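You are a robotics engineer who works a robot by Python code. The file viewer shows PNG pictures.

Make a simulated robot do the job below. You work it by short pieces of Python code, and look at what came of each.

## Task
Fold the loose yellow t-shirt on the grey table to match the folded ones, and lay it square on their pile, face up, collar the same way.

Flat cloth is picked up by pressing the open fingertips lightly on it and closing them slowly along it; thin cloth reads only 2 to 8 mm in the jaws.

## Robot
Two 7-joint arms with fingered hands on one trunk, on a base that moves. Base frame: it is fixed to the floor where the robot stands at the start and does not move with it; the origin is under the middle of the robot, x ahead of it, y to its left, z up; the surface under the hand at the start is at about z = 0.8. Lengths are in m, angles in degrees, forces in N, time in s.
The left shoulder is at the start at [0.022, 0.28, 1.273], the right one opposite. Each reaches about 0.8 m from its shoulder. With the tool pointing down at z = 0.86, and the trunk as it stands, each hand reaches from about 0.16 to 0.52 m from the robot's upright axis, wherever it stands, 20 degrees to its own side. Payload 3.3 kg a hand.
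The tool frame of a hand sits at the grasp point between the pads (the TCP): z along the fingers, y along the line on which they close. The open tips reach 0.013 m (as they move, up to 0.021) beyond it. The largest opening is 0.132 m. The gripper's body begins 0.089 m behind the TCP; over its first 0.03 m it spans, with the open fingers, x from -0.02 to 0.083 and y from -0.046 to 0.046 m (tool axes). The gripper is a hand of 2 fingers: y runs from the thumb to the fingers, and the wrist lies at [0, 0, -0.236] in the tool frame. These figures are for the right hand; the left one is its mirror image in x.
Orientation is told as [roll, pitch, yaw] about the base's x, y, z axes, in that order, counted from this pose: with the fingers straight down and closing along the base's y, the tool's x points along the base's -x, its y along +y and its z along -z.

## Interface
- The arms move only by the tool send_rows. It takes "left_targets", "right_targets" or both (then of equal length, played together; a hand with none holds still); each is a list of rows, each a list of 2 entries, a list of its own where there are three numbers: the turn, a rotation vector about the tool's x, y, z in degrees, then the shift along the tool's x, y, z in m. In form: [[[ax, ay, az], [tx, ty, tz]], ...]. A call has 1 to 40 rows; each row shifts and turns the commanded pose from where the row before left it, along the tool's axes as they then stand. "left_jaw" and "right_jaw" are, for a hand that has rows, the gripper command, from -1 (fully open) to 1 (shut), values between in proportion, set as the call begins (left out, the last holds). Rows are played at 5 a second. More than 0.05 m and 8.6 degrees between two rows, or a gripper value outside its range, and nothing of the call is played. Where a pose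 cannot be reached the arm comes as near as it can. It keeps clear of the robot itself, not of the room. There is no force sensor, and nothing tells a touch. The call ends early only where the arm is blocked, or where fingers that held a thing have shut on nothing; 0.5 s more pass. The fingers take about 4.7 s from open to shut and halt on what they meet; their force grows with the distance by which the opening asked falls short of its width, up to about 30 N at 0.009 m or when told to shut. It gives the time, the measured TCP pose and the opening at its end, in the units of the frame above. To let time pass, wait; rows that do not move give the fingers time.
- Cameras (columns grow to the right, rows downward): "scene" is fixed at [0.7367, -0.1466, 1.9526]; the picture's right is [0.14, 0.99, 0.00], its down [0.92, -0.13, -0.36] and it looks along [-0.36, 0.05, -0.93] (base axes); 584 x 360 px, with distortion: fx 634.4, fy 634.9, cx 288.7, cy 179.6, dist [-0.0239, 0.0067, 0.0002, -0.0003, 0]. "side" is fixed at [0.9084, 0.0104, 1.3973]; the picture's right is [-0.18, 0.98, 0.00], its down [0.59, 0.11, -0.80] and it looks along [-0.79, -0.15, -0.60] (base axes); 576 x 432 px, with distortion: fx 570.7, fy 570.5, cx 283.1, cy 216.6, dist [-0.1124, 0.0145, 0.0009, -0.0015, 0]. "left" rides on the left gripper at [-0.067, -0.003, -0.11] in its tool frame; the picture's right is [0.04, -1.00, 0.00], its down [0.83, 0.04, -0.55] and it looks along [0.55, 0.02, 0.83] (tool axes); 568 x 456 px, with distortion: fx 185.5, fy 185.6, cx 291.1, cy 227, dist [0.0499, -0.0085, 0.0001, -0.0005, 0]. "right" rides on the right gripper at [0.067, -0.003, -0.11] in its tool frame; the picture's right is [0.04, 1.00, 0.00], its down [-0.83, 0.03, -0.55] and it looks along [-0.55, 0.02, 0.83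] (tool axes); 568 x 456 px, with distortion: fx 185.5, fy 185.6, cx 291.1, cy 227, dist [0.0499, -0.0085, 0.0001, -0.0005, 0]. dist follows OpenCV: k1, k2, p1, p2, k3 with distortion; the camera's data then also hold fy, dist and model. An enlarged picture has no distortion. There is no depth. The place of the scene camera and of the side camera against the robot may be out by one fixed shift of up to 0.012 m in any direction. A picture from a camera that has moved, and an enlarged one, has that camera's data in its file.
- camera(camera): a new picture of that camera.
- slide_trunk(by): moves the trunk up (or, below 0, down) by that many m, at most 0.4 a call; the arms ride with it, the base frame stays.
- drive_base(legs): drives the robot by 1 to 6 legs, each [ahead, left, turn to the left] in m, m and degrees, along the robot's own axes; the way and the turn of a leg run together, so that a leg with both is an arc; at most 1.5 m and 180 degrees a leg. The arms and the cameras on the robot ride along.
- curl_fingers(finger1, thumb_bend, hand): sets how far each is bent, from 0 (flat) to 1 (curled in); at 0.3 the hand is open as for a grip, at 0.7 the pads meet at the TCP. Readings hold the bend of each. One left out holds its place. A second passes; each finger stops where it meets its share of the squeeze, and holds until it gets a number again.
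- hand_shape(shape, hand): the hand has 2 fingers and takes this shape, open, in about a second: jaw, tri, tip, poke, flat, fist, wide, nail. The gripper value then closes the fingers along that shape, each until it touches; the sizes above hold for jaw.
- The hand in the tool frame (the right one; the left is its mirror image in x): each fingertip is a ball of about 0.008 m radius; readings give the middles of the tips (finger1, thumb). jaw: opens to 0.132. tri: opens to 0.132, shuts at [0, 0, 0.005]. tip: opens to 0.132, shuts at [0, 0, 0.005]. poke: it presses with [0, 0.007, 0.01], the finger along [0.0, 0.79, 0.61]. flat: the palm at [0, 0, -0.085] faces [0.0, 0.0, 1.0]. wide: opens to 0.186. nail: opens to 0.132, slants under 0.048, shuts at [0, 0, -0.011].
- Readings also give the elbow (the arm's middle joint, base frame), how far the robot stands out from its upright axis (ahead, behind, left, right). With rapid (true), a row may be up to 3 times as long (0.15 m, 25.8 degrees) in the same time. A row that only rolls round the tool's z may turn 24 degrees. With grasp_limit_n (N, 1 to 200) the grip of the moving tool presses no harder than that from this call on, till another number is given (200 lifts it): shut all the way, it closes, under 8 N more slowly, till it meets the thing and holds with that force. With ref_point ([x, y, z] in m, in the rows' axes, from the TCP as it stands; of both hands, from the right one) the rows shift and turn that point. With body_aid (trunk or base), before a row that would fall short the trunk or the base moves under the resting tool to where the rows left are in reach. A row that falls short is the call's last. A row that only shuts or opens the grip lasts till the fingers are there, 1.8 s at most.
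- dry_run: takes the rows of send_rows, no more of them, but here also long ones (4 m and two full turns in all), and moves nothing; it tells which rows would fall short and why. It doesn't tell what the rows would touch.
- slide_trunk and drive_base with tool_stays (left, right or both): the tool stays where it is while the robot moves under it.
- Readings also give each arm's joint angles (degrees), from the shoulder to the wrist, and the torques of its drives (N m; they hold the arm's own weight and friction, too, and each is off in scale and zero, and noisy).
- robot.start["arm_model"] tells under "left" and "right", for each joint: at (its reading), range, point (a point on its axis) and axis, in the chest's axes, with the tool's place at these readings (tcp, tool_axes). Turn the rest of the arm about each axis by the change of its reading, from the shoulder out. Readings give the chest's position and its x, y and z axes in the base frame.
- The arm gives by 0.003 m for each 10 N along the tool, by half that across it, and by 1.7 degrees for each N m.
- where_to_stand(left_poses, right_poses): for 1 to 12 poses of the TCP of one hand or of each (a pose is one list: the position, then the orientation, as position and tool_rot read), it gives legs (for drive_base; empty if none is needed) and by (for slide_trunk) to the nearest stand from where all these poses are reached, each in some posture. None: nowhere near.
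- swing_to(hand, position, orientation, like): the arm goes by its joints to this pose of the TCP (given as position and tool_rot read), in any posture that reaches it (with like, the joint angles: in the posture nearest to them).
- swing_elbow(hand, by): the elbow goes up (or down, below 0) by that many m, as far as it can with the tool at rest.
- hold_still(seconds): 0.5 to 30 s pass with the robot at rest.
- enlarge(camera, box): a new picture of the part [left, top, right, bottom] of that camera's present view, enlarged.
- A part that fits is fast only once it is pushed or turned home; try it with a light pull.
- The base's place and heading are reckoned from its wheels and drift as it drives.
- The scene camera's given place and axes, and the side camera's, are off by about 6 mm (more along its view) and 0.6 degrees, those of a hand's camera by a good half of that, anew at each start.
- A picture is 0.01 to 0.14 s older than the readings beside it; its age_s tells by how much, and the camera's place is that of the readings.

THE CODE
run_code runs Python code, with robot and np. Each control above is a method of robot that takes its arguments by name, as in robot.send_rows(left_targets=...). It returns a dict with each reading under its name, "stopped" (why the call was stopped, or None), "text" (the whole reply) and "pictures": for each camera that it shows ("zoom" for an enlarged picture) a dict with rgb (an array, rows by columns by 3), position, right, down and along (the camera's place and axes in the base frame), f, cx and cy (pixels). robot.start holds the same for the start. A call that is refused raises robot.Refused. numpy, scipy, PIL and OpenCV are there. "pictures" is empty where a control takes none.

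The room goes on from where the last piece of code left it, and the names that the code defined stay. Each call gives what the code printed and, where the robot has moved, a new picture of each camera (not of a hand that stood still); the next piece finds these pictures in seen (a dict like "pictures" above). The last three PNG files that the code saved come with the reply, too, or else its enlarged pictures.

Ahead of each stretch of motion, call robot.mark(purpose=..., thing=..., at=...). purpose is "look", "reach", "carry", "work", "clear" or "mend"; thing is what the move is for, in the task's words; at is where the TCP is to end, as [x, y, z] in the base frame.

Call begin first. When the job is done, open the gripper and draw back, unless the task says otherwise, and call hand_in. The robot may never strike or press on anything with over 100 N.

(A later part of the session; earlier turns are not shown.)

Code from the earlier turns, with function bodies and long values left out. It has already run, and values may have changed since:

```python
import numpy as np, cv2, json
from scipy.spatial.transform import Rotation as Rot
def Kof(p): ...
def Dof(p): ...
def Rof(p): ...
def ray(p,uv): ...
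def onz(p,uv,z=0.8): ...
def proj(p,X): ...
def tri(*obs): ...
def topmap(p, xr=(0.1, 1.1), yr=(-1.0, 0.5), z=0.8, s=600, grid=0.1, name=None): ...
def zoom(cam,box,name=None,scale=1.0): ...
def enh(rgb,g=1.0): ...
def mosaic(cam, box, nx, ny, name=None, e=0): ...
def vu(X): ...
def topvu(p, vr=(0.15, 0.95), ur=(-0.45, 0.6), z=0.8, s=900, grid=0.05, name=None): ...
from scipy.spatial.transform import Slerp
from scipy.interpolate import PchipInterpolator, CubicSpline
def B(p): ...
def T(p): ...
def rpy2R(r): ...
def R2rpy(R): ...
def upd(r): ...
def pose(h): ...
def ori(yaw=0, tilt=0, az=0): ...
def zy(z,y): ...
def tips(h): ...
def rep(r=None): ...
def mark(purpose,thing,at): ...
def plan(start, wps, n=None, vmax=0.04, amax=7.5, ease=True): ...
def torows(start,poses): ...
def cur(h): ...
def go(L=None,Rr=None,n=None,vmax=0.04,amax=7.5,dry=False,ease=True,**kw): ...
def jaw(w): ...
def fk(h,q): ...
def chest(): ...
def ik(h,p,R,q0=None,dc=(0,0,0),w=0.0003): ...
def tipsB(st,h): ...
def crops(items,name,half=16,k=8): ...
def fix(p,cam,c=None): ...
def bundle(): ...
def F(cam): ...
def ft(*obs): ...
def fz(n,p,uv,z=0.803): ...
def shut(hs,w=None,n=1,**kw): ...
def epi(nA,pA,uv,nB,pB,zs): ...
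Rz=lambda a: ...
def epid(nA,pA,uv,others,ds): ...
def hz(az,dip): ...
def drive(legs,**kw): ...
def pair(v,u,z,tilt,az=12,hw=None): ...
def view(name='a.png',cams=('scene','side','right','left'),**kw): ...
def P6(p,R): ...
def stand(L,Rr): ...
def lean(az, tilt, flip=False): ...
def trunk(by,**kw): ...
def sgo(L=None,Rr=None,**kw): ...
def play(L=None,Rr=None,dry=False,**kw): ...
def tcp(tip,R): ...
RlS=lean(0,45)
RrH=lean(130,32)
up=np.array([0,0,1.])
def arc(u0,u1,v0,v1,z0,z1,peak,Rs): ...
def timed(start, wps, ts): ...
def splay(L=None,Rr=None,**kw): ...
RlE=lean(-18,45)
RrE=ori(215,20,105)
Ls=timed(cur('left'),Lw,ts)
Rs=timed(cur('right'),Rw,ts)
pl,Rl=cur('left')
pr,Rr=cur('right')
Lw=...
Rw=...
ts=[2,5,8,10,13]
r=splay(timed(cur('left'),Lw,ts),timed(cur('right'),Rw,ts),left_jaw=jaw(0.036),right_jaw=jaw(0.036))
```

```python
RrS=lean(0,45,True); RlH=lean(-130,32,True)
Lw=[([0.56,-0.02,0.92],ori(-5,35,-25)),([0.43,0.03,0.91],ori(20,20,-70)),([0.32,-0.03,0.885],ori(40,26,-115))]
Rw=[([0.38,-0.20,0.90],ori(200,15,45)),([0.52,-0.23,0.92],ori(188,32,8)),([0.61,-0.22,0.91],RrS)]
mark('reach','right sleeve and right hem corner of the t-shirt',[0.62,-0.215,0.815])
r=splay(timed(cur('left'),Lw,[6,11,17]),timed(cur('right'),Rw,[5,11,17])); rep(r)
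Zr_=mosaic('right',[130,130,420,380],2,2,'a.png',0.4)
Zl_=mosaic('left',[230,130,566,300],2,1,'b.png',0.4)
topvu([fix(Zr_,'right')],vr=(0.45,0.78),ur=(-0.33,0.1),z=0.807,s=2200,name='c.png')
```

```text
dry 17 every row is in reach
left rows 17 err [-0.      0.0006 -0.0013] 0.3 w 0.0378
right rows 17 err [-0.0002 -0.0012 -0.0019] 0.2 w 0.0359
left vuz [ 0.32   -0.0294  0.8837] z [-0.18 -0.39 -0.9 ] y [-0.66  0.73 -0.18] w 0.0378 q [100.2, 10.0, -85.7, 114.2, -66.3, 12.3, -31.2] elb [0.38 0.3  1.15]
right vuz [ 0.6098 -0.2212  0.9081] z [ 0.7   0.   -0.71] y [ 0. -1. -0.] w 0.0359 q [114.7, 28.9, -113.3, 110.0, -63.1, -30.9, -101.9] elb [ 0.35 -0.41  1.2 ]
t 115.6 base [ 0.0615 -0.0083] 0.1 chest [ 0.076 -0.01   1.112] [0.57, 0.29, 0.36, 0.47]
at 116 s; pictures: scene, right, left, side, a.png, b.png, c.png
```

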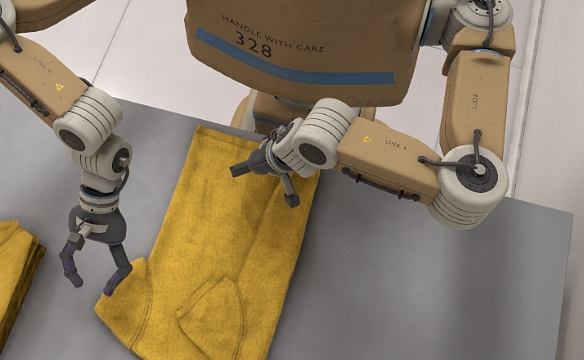

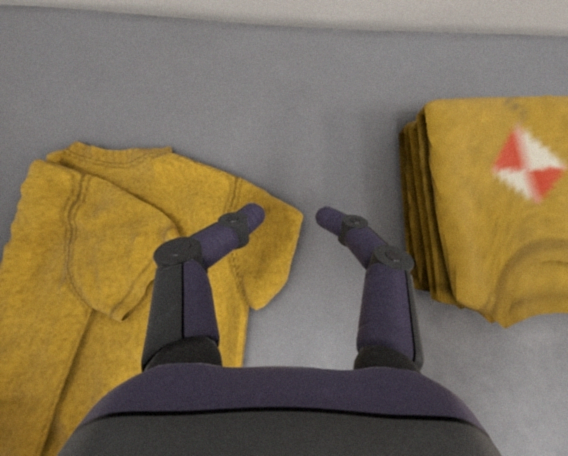

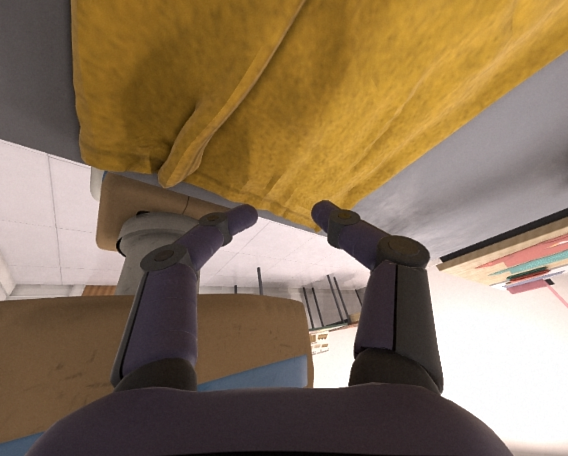

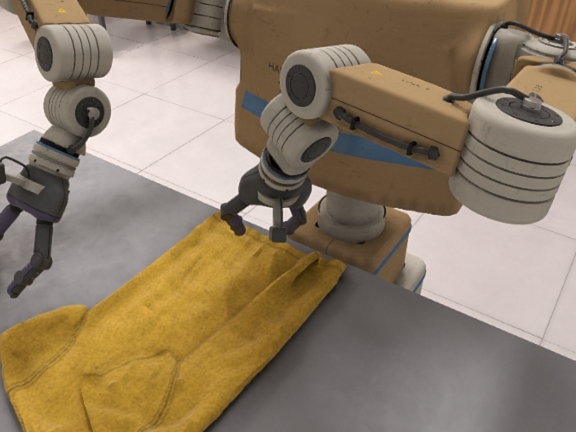

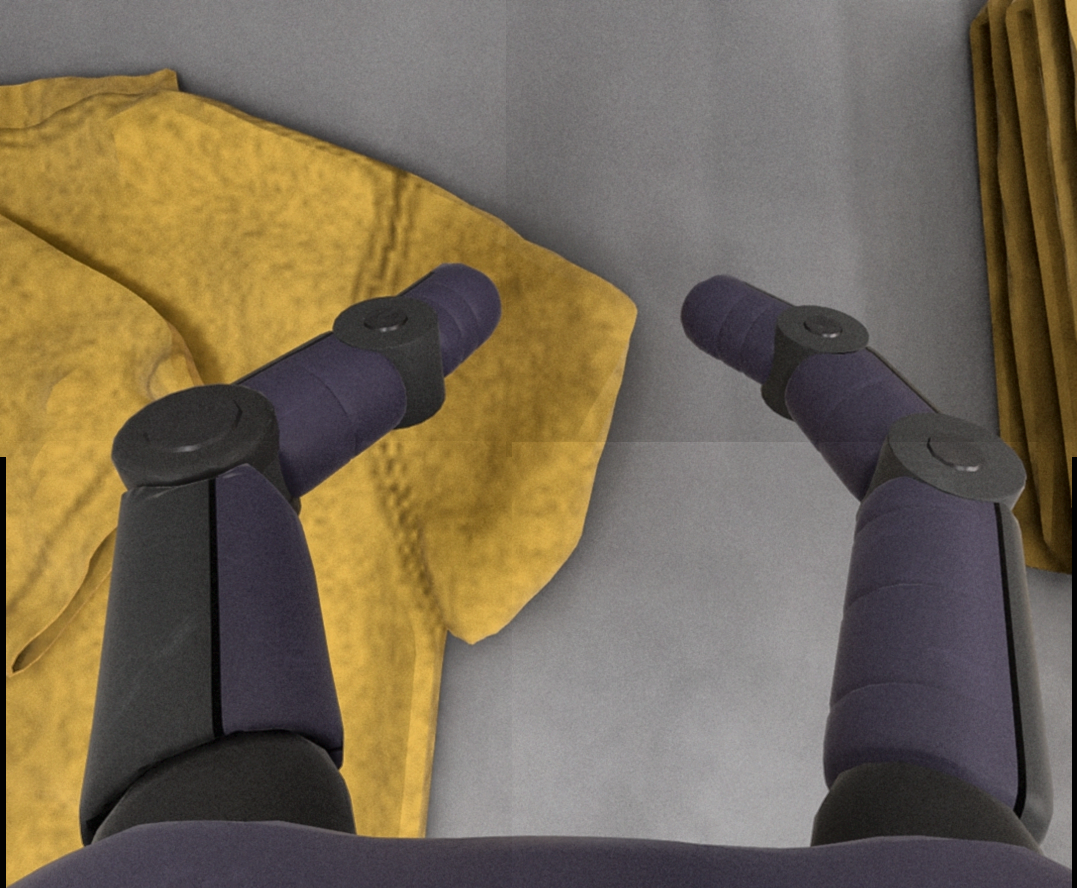

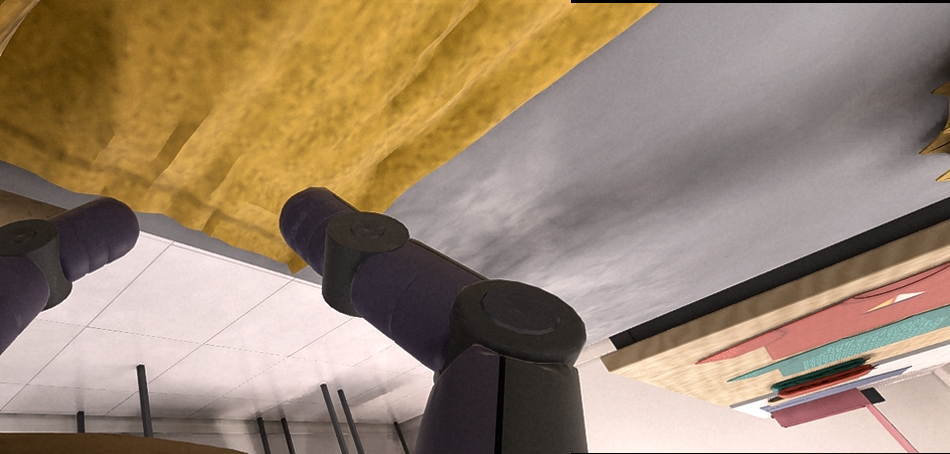

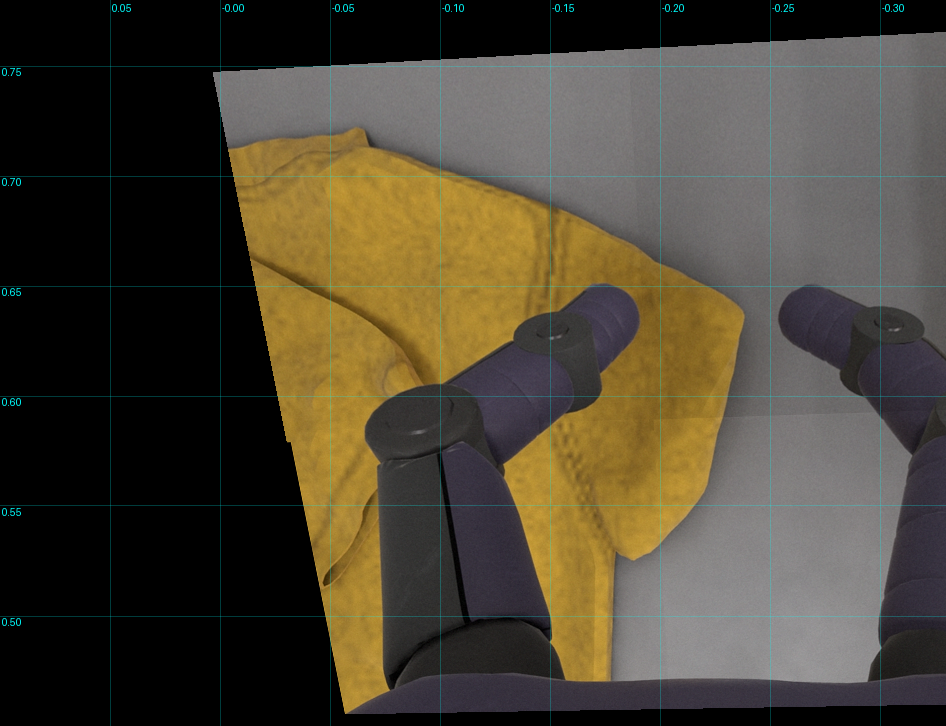

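```python
print(fz('scene',robot.camera(camera='scene')['pictures']['scene'],(198,124)))
gR=tcp([0.619,-0.217,0.8098],RrS); gL=tcp([0.267,-0.155,0.8095],RlH)
r=sgo(L=[(gL+[0.012,0.03,0.045],RlH),(gL+0.012*up,RlH),(gL,RlH)],Rr=[(gR+0.05*up,RrS),(gR+0.012*up,RrS),(gR,RrS)],vmax=0.018,left_jaw=jaw(0.032))
print([t.round(4) for h in ('left','right') for t in tips(h)])
gR2=gR+[0,0.017,0]
Rs=[(gR+[0,0.017*min(1,i/6),0],RrS) for i in range(1,10)]
r=play([(gL,RlH)]*9,Rs,left_jaw=1.0,right_jaw=1.0,grasp_limit_n=12)
print([t.round(4) for h in ('left','right') for t in tips(h)])
rep(r)
zoom('right',[190,120,390,300],'a.png');zoom('left',[210,150,370,280],'b.png')
```

```text
[ 0.2424 -0.1781  0.803 ]
dry 12 every row is in reach
left rows 12 err [ 0.0007 -0.0005  0.0003] 0.3 w 0.0317
right rows 12 err [ 0.0005 -0.0005  0.0001] 0.4 w 0.0357
[array([ 0.2496, -0.14  ,  0.8099]), array([ 0.2874, -0.1713,  0.8101]), array([ 0.6196, -0.2437,  0.8095]), array([ 0.6183, -0.1916,  0.8113])]
left rows 9 err [ 0.0016 -0.0007  0.0012] 0.4 w 0.0
right rows 9 err [ 0.0004 -0.0003  0.0009] 0.5 w 0.0
[array([ 0.26  , -0.1487,  0.811 ]), array([ 0.2719, -0.1597,  0.8097]), array([ 0.6207, -0.209 ,  0.8101]), array([ 0.6194, -0.191 ,  0.8111])]
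left vuz [ 0.2704 -0.1535  0.8154] z [-0.34 -0.41 -0.85] y [-0.77  0.64 -0.  ] w 0.0 q [88.8, -13.6, -93.1, 87.1, -59.5, 11.0, -27.5] elb [0.37 0.18 1.09]
right vuz [ 0.6155 -0.2003  0.8146] z [ 0.71  0.01 -0.71] y [ 0.   -1.   -0.01] w 0.0 q [101.6, 23.5, -118.7, 102.1, -51.4, -41.3, -107.0] elb [ 0.37 -0.38  1.14]
t 120.6 base [ 0.0615 -0.0083] 0.2 chest [ 0.075 -0.01   1.112] [0.57, 0.29, 0.34, 0.44]
at 121 s; pictures: scene, right, left, side, a.png, b.png
```

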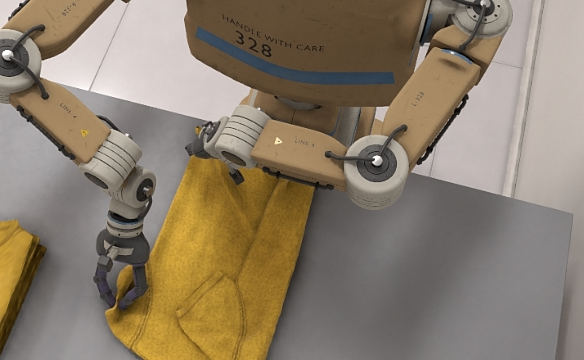

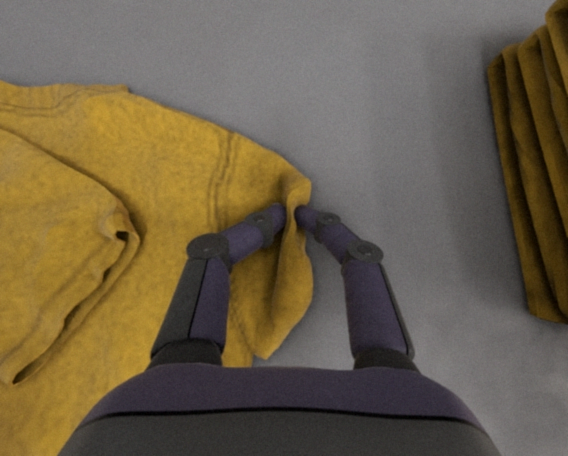

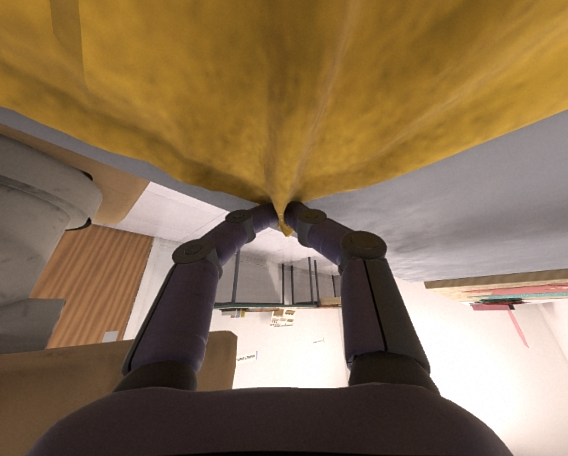

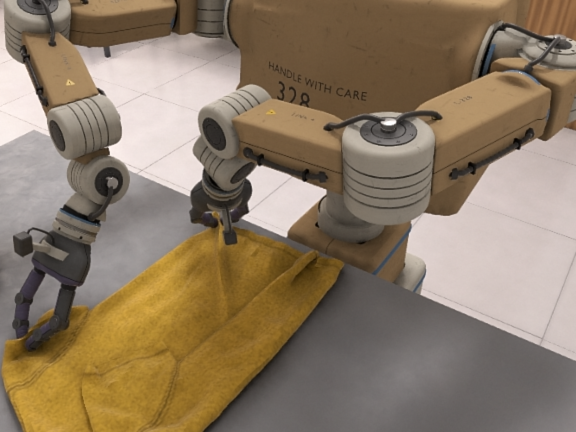

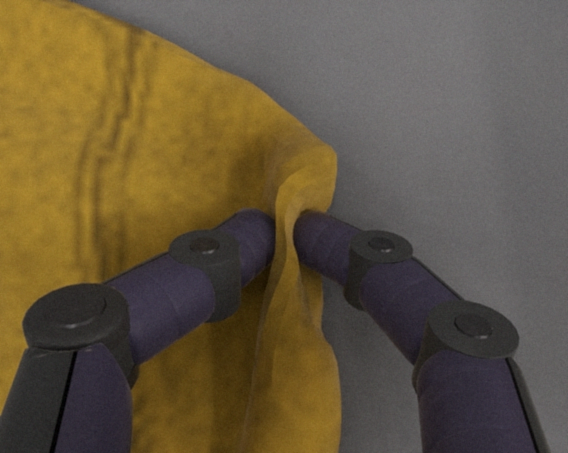

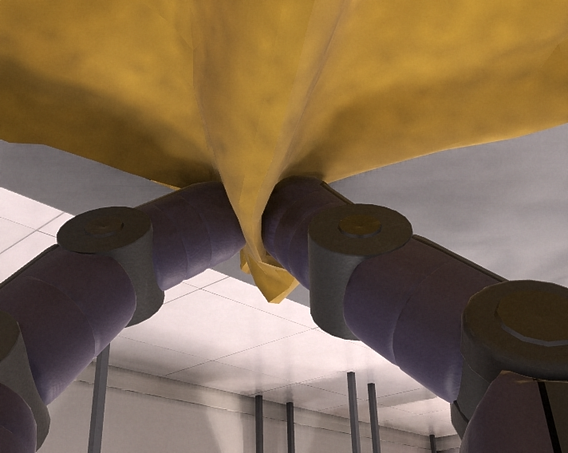

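```python
r=upd(robot.camera(camera='scene')); rep(r); print({h:cur(h)[0] for h in ('left','right')})
RrE2=lean(15,45,True); RlE2=ori(-35,20,-105)
Rw=[(np.array([0.6155,-0.199,0.828]),RrS)]+arc(-0.199,-0.022,0.6155,0.614,0.828,0.836,0.897,[RrS,RrE2])
Lw=[(np.array([0.269,-0.153,0.828]),RlH)]+arc(-0.153,-0.072,0.269,0.270,0.828,0.83,0.856,[RlH,RlE2])
ts=[2,5,8,10,12,15,20]
Ls=timed(cur('left'),Lw,ts); Rs=timed(cur('right'),Rw,ts)
r=play(Ls,Rs,dry=True)
view('a.png',('scene',))
```

```text
left vuz [ 0.2704 -0.1535  0.8154] z [-0.34 -0.41 -0.85] y [-0.77  0.64 -0.  ] w 0.0 q [88.8, -13.6, -93.1, 87.1, -59.5, 11.0, -27.5] elb [0.37 0.18 1.09]
right vuz [ 0.6155 -0.2003  0.8146] z [ 0.71  0.01 -0.71] y [ 0.   -1.   -0.01] w 0.0 q [101.6, 23.5, -118.7, 102.1, -51.4, -41.3, -107.0] elb [ 0.37 -0.38  1.14]
t 120.6 base [ 0.0615 -0.0083] 0.2 chest [ 0.075 -0.01   1.112] [0.57, 0.29, 0.34, 0.44]
{'left': array([ 0.26887344, -0.15276732,  0.81416426]), 'right': array([ 0.61511091, -0.2       ,  0.81368909])}
dry 20 every row is in reach
at 124 s; pictures: scene, side, a.png
```

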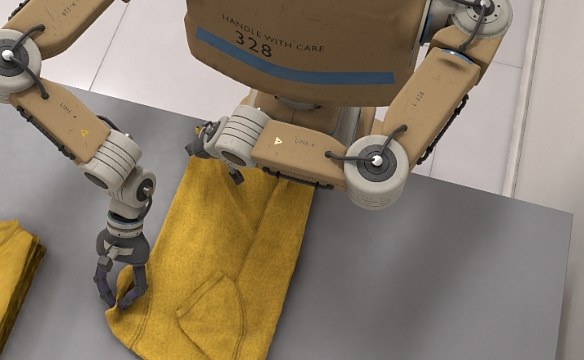

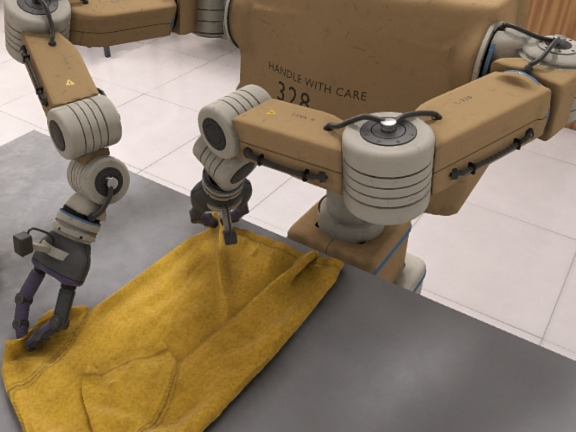

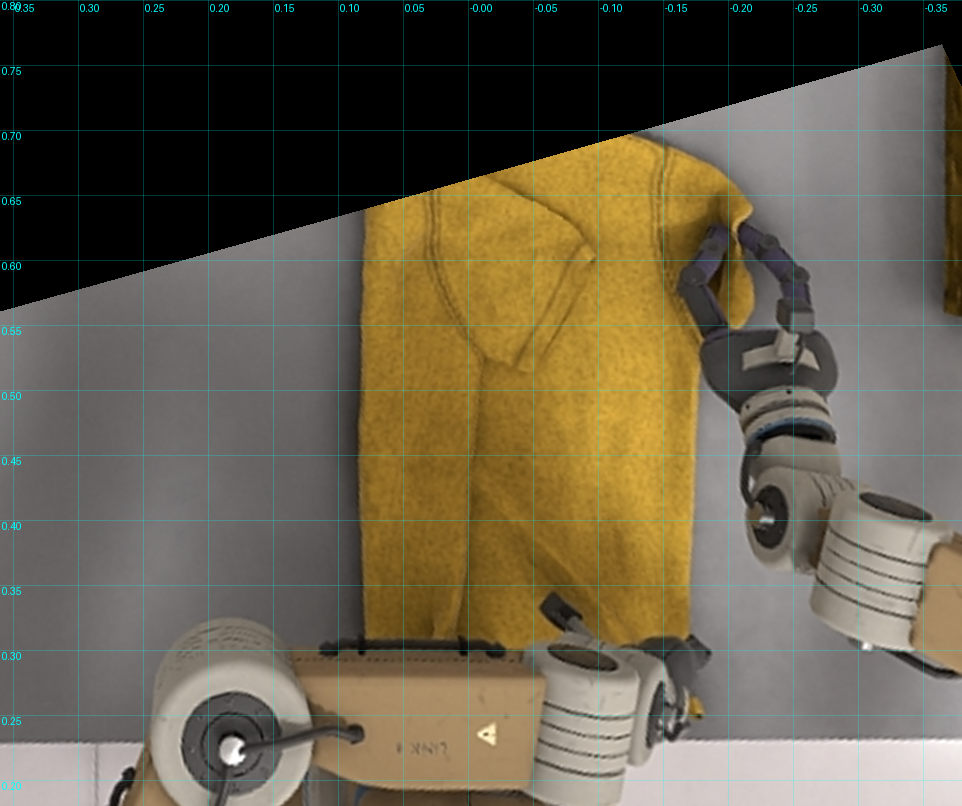

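```python
mark('work','right side of the t-shirt: fold it over the back',Rw[-1][0])
r=play(Ls,Rs); rep(r)
view('a.png',('scene',)); view('b.png',('right',)); view('c.png',('left',))
```

```text
left rows 20 err [ 0.0014  0.0001 -0.0011] 0.2 w 0.0
right rows 20 err [ 0.0004 -0.0005 -0.0006] 0.1 w 0.0
left vuz [ 0.2714 -0.0719  0.8289] z [-0.09 -0.33 -0.94] y [ 0.56  0.76 -0.32] w 0.0 q [107.2, -7.2, -101.0, 116.6, -53.3, 0.2, -90.7] elb [0.37 0.21 1.18]
right vuz [ 0.6144 -0.0225  0.8354] z [ 0.68  0.19 -0.71] y [ 0.26 -0.97 -0.  ] w 0.0 q [101.2, 0.5, -112.8, 85.9, -51.7, -33.0, -112.7] elb [ 0.38 -0.26  1.14]
t 128.4 base [ 0.0615 -0.0083] 0.1 chest [ 0.076 -0.009  1.111] [0.58, 0.29, 0.34, 0.34]
at 129 s; pictures: scene, right, left, side, a.png, b.png, c.png
```

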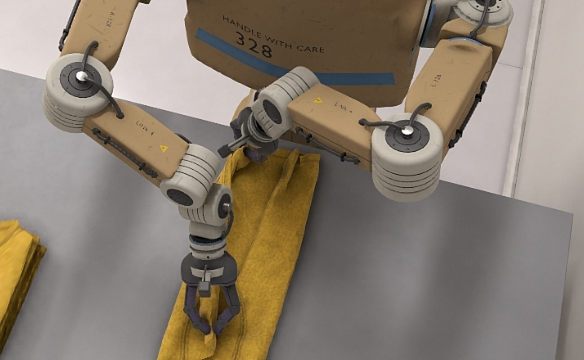

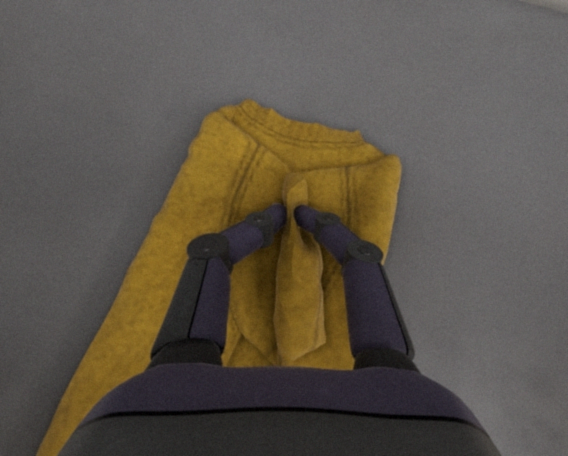

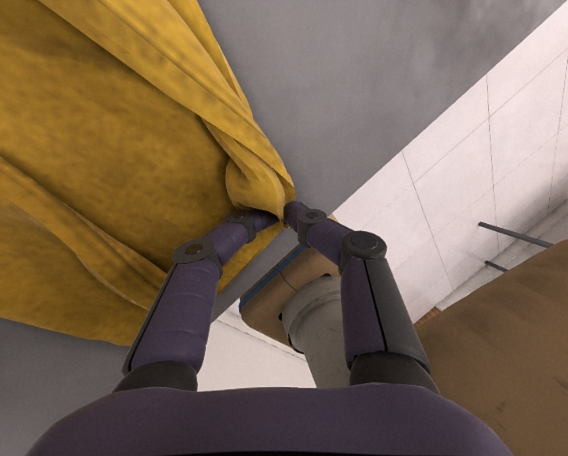

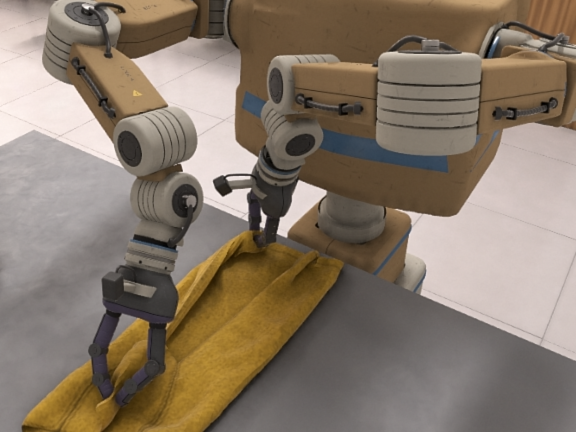

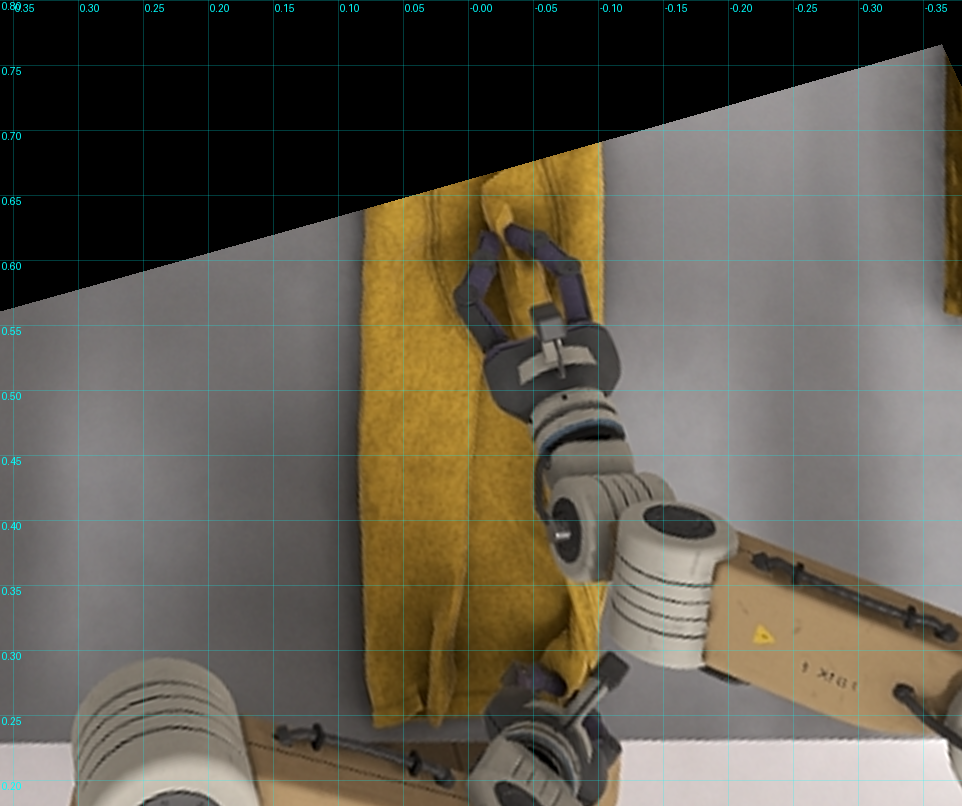

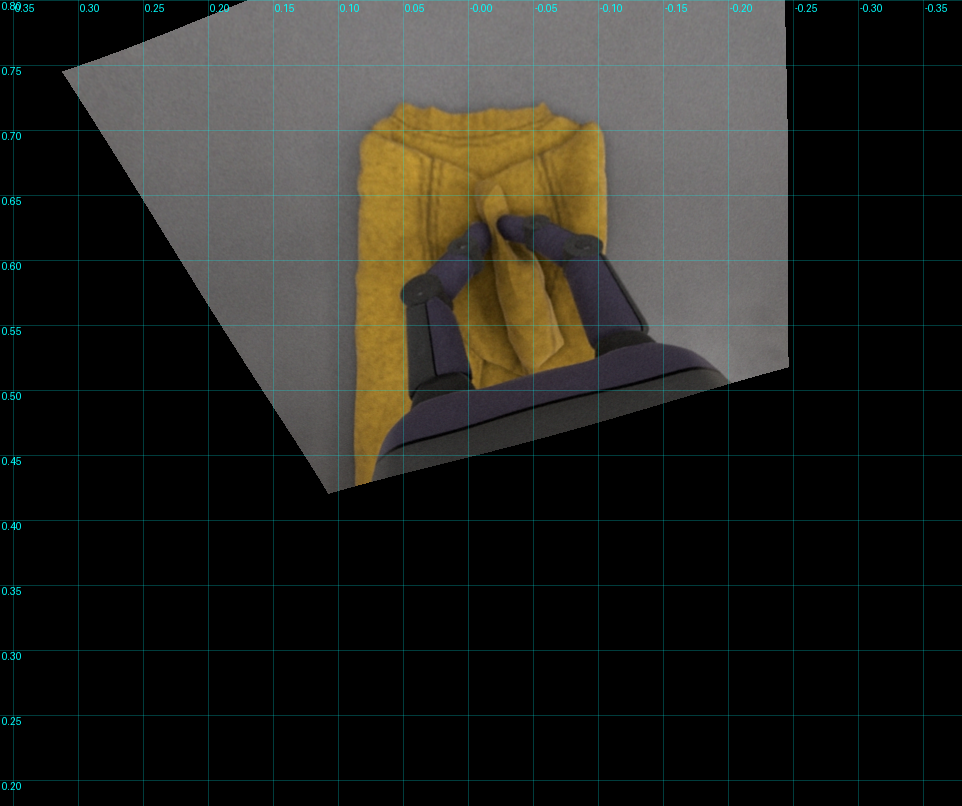

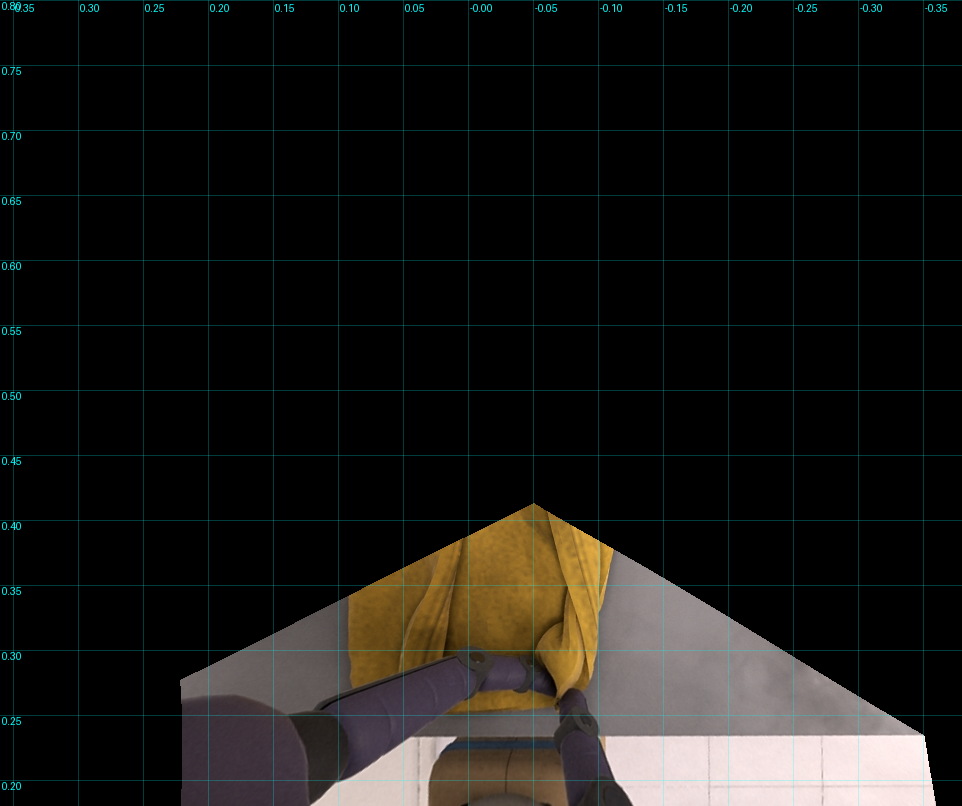

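```python
Zd=mosaic('side',[160,205,350,340],2,2,'a.png',0.5)
Zl_=mosaic('left',[100,2,340,280],2,2,'b.png',0.5)
Zs_=mosaic('scene',[200,125,330,215],2,1,'c.png',0.5)
```

```text
at 129 s; pictures: a.png, b.png, c.png
```

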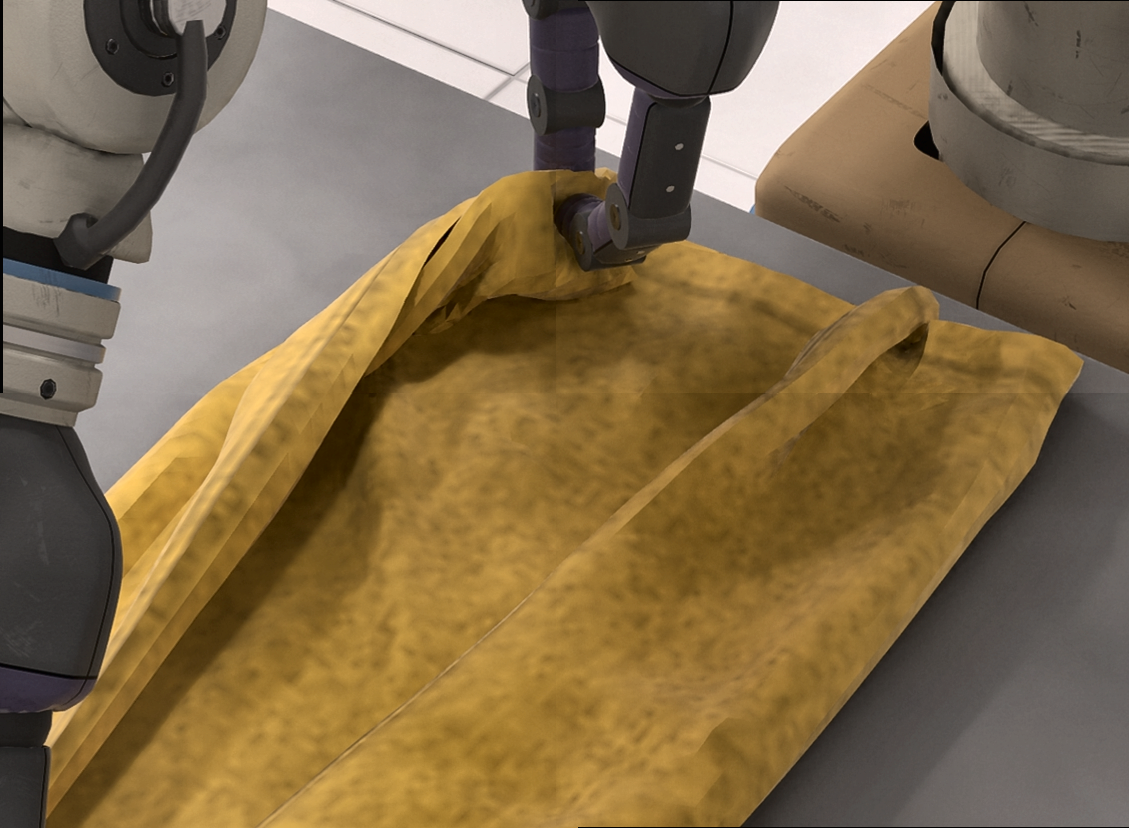

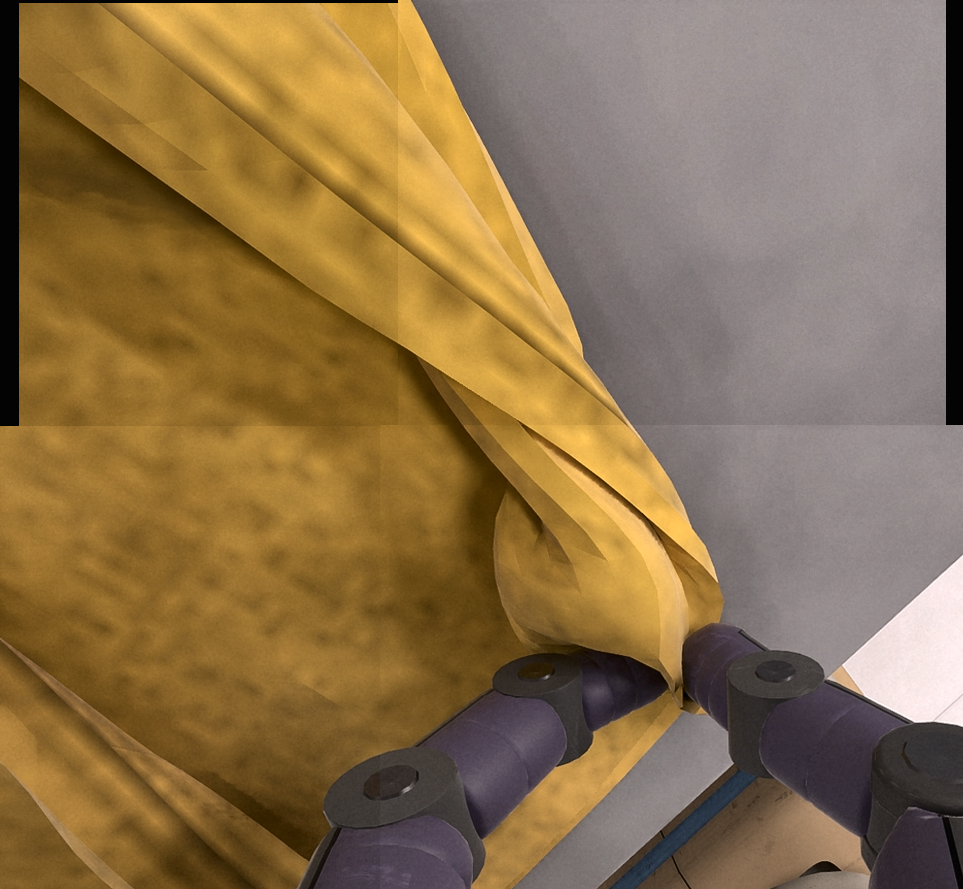

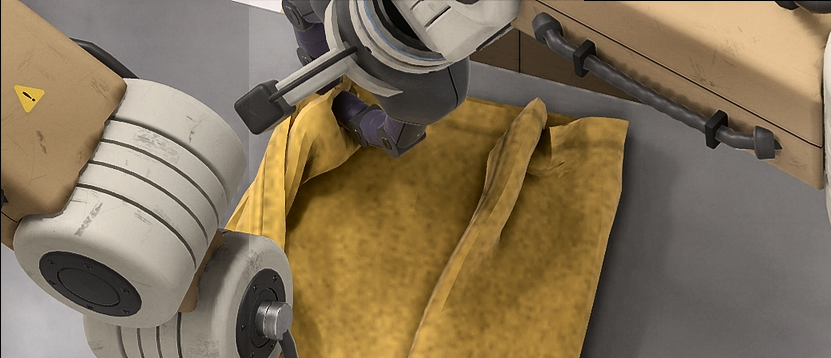

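```python
pr,Rr=cur('right'); RlW=ori(-20,8,-150)
p1=np.array([0.266,-0.093,0.828])
mark('work','right side of the t-shirt: ease the hem end straight',p1)
r=sgo(L=[(np.array([0.266,-0.086,0.834]),ori(-26,12,-125)),(p1,RlW)],n=5)
Lw=[(p1+[0,0.003,-0.001],RlW),(p1+[0,0.03,-0.003],RlW),(p1+[0,0.072,-0.004],RlW),(p1+[0.006,0.076,0.02],RlW),(p1+[0.04,0.09,0.055],ori(-15,8,-100))]
Rw=[(pr+[0,0.004,-0.002],Rr),(pr+[0,0.024,-0.004],Rr),(pr+[0,0.056,-0.004],Rr),(pr+[-0.002,0.06,0.02],Rr),(pr+[-0.005,0.02,0.07],Rr)]
ts=[2,5,9,11,15]
mark('clear','right side of the t-shirt: smooth it down and let go',Rw[-1][0])
r=splay(timed(cur('left'),Lw,ts),timed(cur('right'),Rw,ts),left_jaw=jaw(0.022),right_jaw=jaw(0.036)); rep(r)
view('a.png',('side',)); view('b.png',('right',))
Zd=mosaic('side',[160,205,350,340],2,2,'c.png',0.5)
```

```text
dry 5 left hand would fall short: row 3, 4, 5 (row 3: the arm would meet the robot's body; short by 0.003 m and 3.0 degrees; no clear posture reaches the last pose from here; it does with the base -0.071 m ahead and -0.071 to the left; it does with the tool turned by [-11.0, 10.0, 1.0] degrees about the base axes; with body_aid the robot looks for a place from which the rows are in reach)
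Traceback (most recent call last):
  File "code61", line 5, in <module>
    r=sgo(L=[(np.array([0.266,-0.086,0.834]),ori(-26,12,-125)),(p1,RlW)],n=5)
  File "code48", line 5, in sgo
    if 'every row is in reach' not in r['text']: raise RuntimeError('not in reach')
                                                 ^^^^^^^^^^^^^^^^^^^^^^^^^^^^^^^^^^
RuntimeError: not in reach
at 129 s; pictures: scene, side
```

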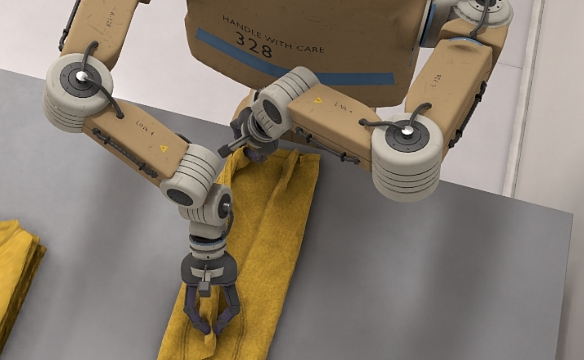

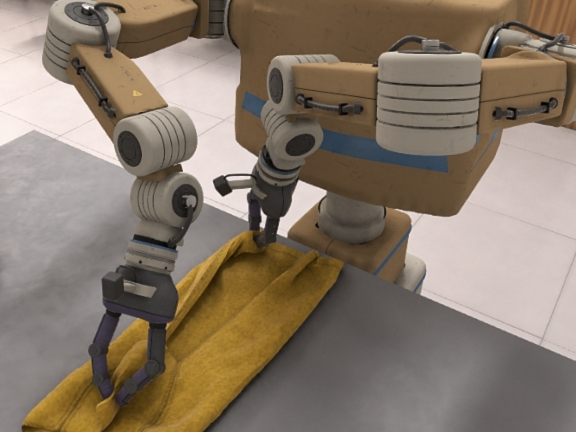

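```python
pr,Rr=cur('right')
Rw=[(pr+[0,0.004,-0.002],Rr),(pr+[0,0.024,-0.004],Rr),(pr+[0,0.056,-0.004],Rr),(pr+[0.002,0.056,0.022],Rr),(pr+[0.02,0.0,0.06],Rr),(np.array([0.66,-0.11,0.91]),lean(15,48,True))]
mark('clear','right sleeve of the t-shirt: smooth it down and let go',Rw[-1][0])
r=splay(None,timed(cur('right'),Rw,[2,5,9,11,14,18]),right_jaw=jaw(0.036)); rep(r)
view('a.png',('scene',)); view('b.png',('right',))
for RlW in (ori(-18,18,-150),ori(-18,22,-150),ori(-20,20,-135)):
    p1=np.array([0.266,-0.093,0.828])
    pth=plan(cur('left'),[(p1,RlW)],n=5)+plan((p1,RlW),[(p1+[0,0.072,-0.004],RlW)],n=6)
    play(L=pth,dry=True); print(RlW[:,1].round(2))
```

```text
dry 18 every row is in reach
right rows 18 err [-0.0002 -0.0005 -0.0009] 0.4 w 0.0387
left vuz [ 0.2711 -0.072   0.8287] z [-0.09 -0.33 -0.94] y [ 0.56  0.76 -0.33] w 0.0 q [107.0, -7.2, -101.2, 116.6, -53.2, 0.0, -90.7] elb [0.37 0.21 1.18]
right vuz [ 0.6598 -0.1105  0.9091] z [ 0.72  0.2  -0.67] y [ 0.26 -0.97 -0.01] w 0.0387 q [109.4, 17.7, -111.9, 92.3, -47.0, -26.5, -123.8] elb [ 0.37 -0.35  1.18]
t 133.3 base [ 0.0615 -0.0083] 0.1 chest [ 0.076 -0.01   1.112] [0.62, 0.29, 0.34, 0.41]
dry 11 every row is in reach
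[ 0.28  0.93 -0.23]
dry 11 every row is in reach
[ 0.26  0.92 -0.28]
dry 11 every row is in reach
[ 0.3   0.9  -0.31]
at 133 s; pictures: scene, right, side, a.png, b.png
```

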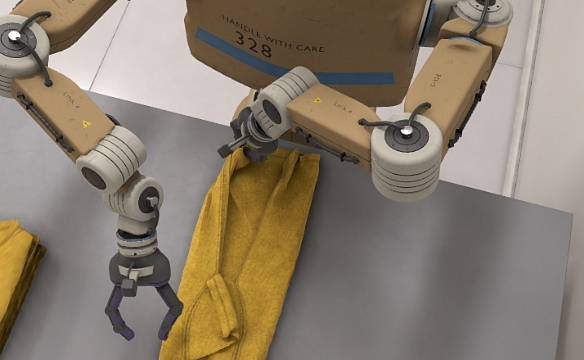

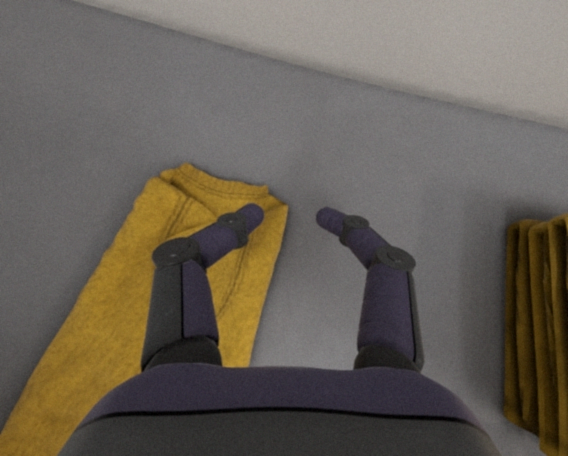

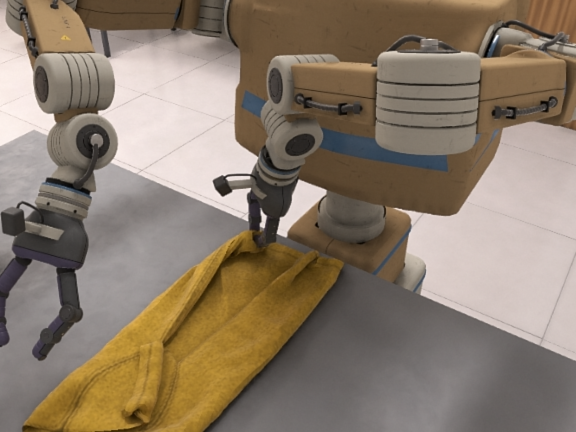

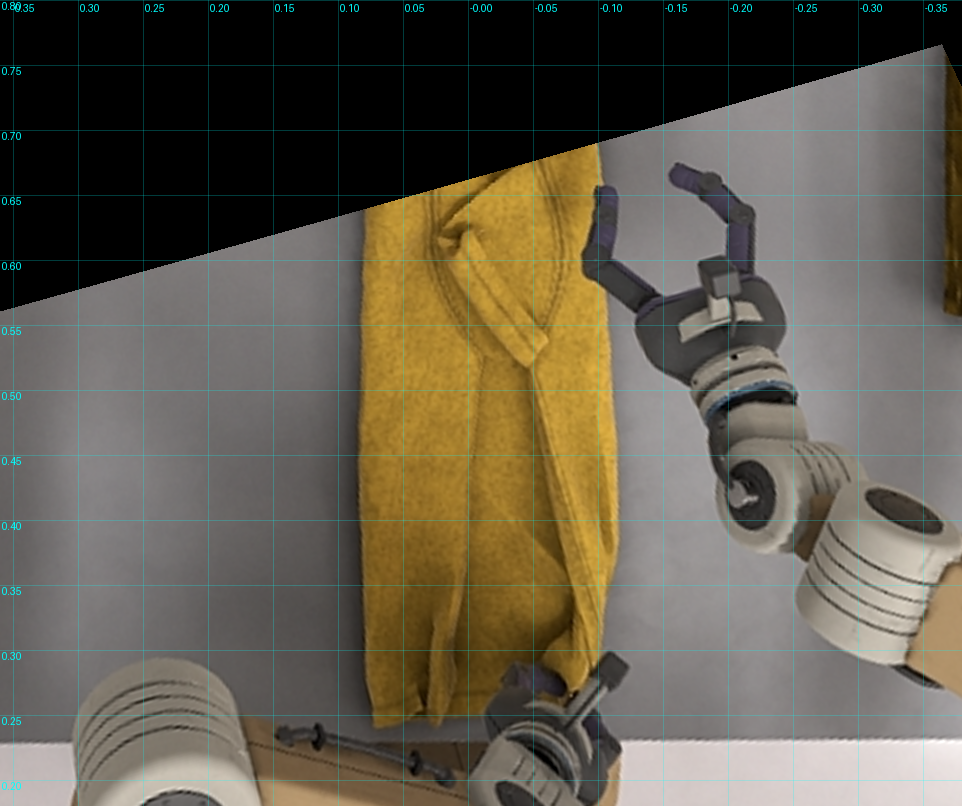

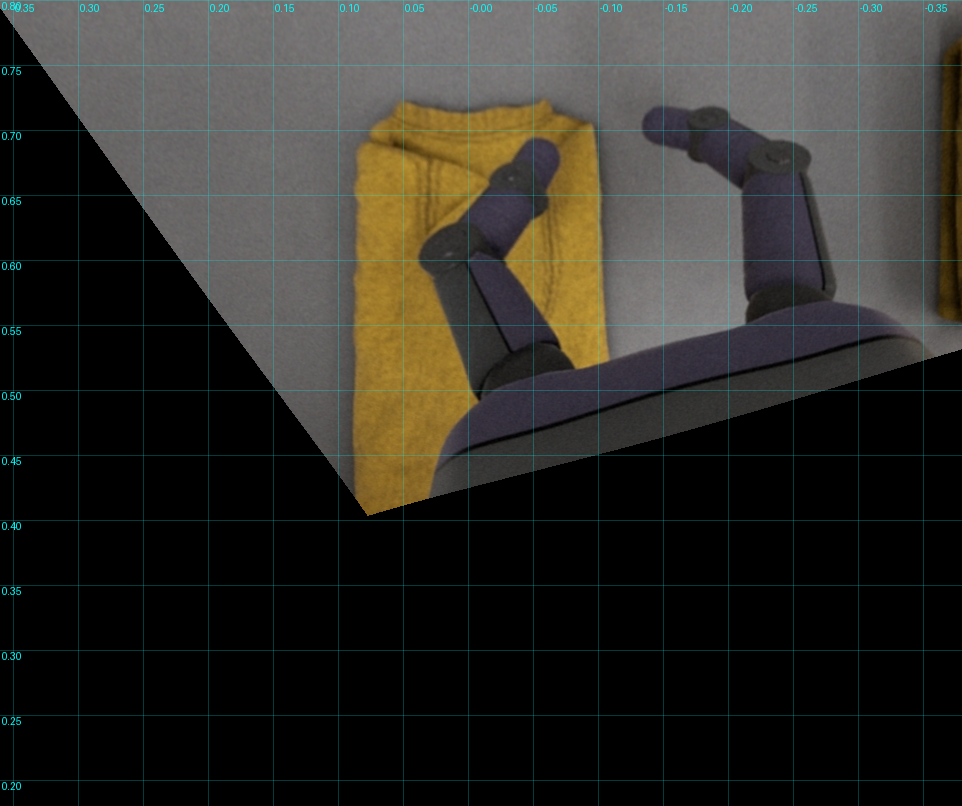

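```python
RlW=ori(-18,18,-150); p1=np.array([0.268,-0.084,0.826])
mark('work','right side of the t-shirt: ease the hem end straight',p1)
r=sgo(L=[(p1,RlW)],n=4)
Lw=[(p1+[0,0.002,-0.001],RlW),(p1+[0,0.028,-0.002],RlW),(p1+[0,0.07,-0.003],RlW),(p1+[0.006,0.074,0.02],RlW),(p1+[0.05,0.11,0.06],ori(-15,12,-110))]
mark('clear','right side of the t-shirt: smooth it down and let go',Lw[-1][0])
r=splay(timed(cur('left'),Lw,[2,5,10,12,16]),None,left_jaw=jaw(0.022)); rep(r)
view('a.png',('side',)); view('b.png',('scene',))
Zd=mosaic('side',[100,205,350,430],2,2,'c.png',0.5)
```

```text
dry 4 every row is in reach
left rows 4 err [ 0.0002 -0.0004 -0.0015] 0.2 w 0.0
dry 16 every row is in reach
left rows 16 err [ 0.0008  0.0005 -0.0015] 0.4 w 0.0233
left vuz [0.3188 0.0265 0.8845] z [-0.07 -0.19 -0.98] y [ 0.25  0.95 -0.21] w 0.0233 q [115.2, 8.4, -95.3, 122.2, -64.2, 16.0, -76.6] elb [0.36 0.29 1.22]
right vuz [ 0.6603 -0.11    0.9097] z [ 0.72  0.2  -0.67] y [ 0.26 -0.97 -0.  ] w 0.0387 q [109.4, 17.7, -111.8, 92.2, -47.0, -26.4, -123.8] elb [ 0.37 -0.35  1.18]
t 139.0 base [ 0.0615 -0.0083] 0.1 chest [ 0.076 -0.01   1.112] [0.62, 0.29, 0.36, 0.41]
at 139 s; pictures: scene, left, side, a.png, b.png, c.png
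```

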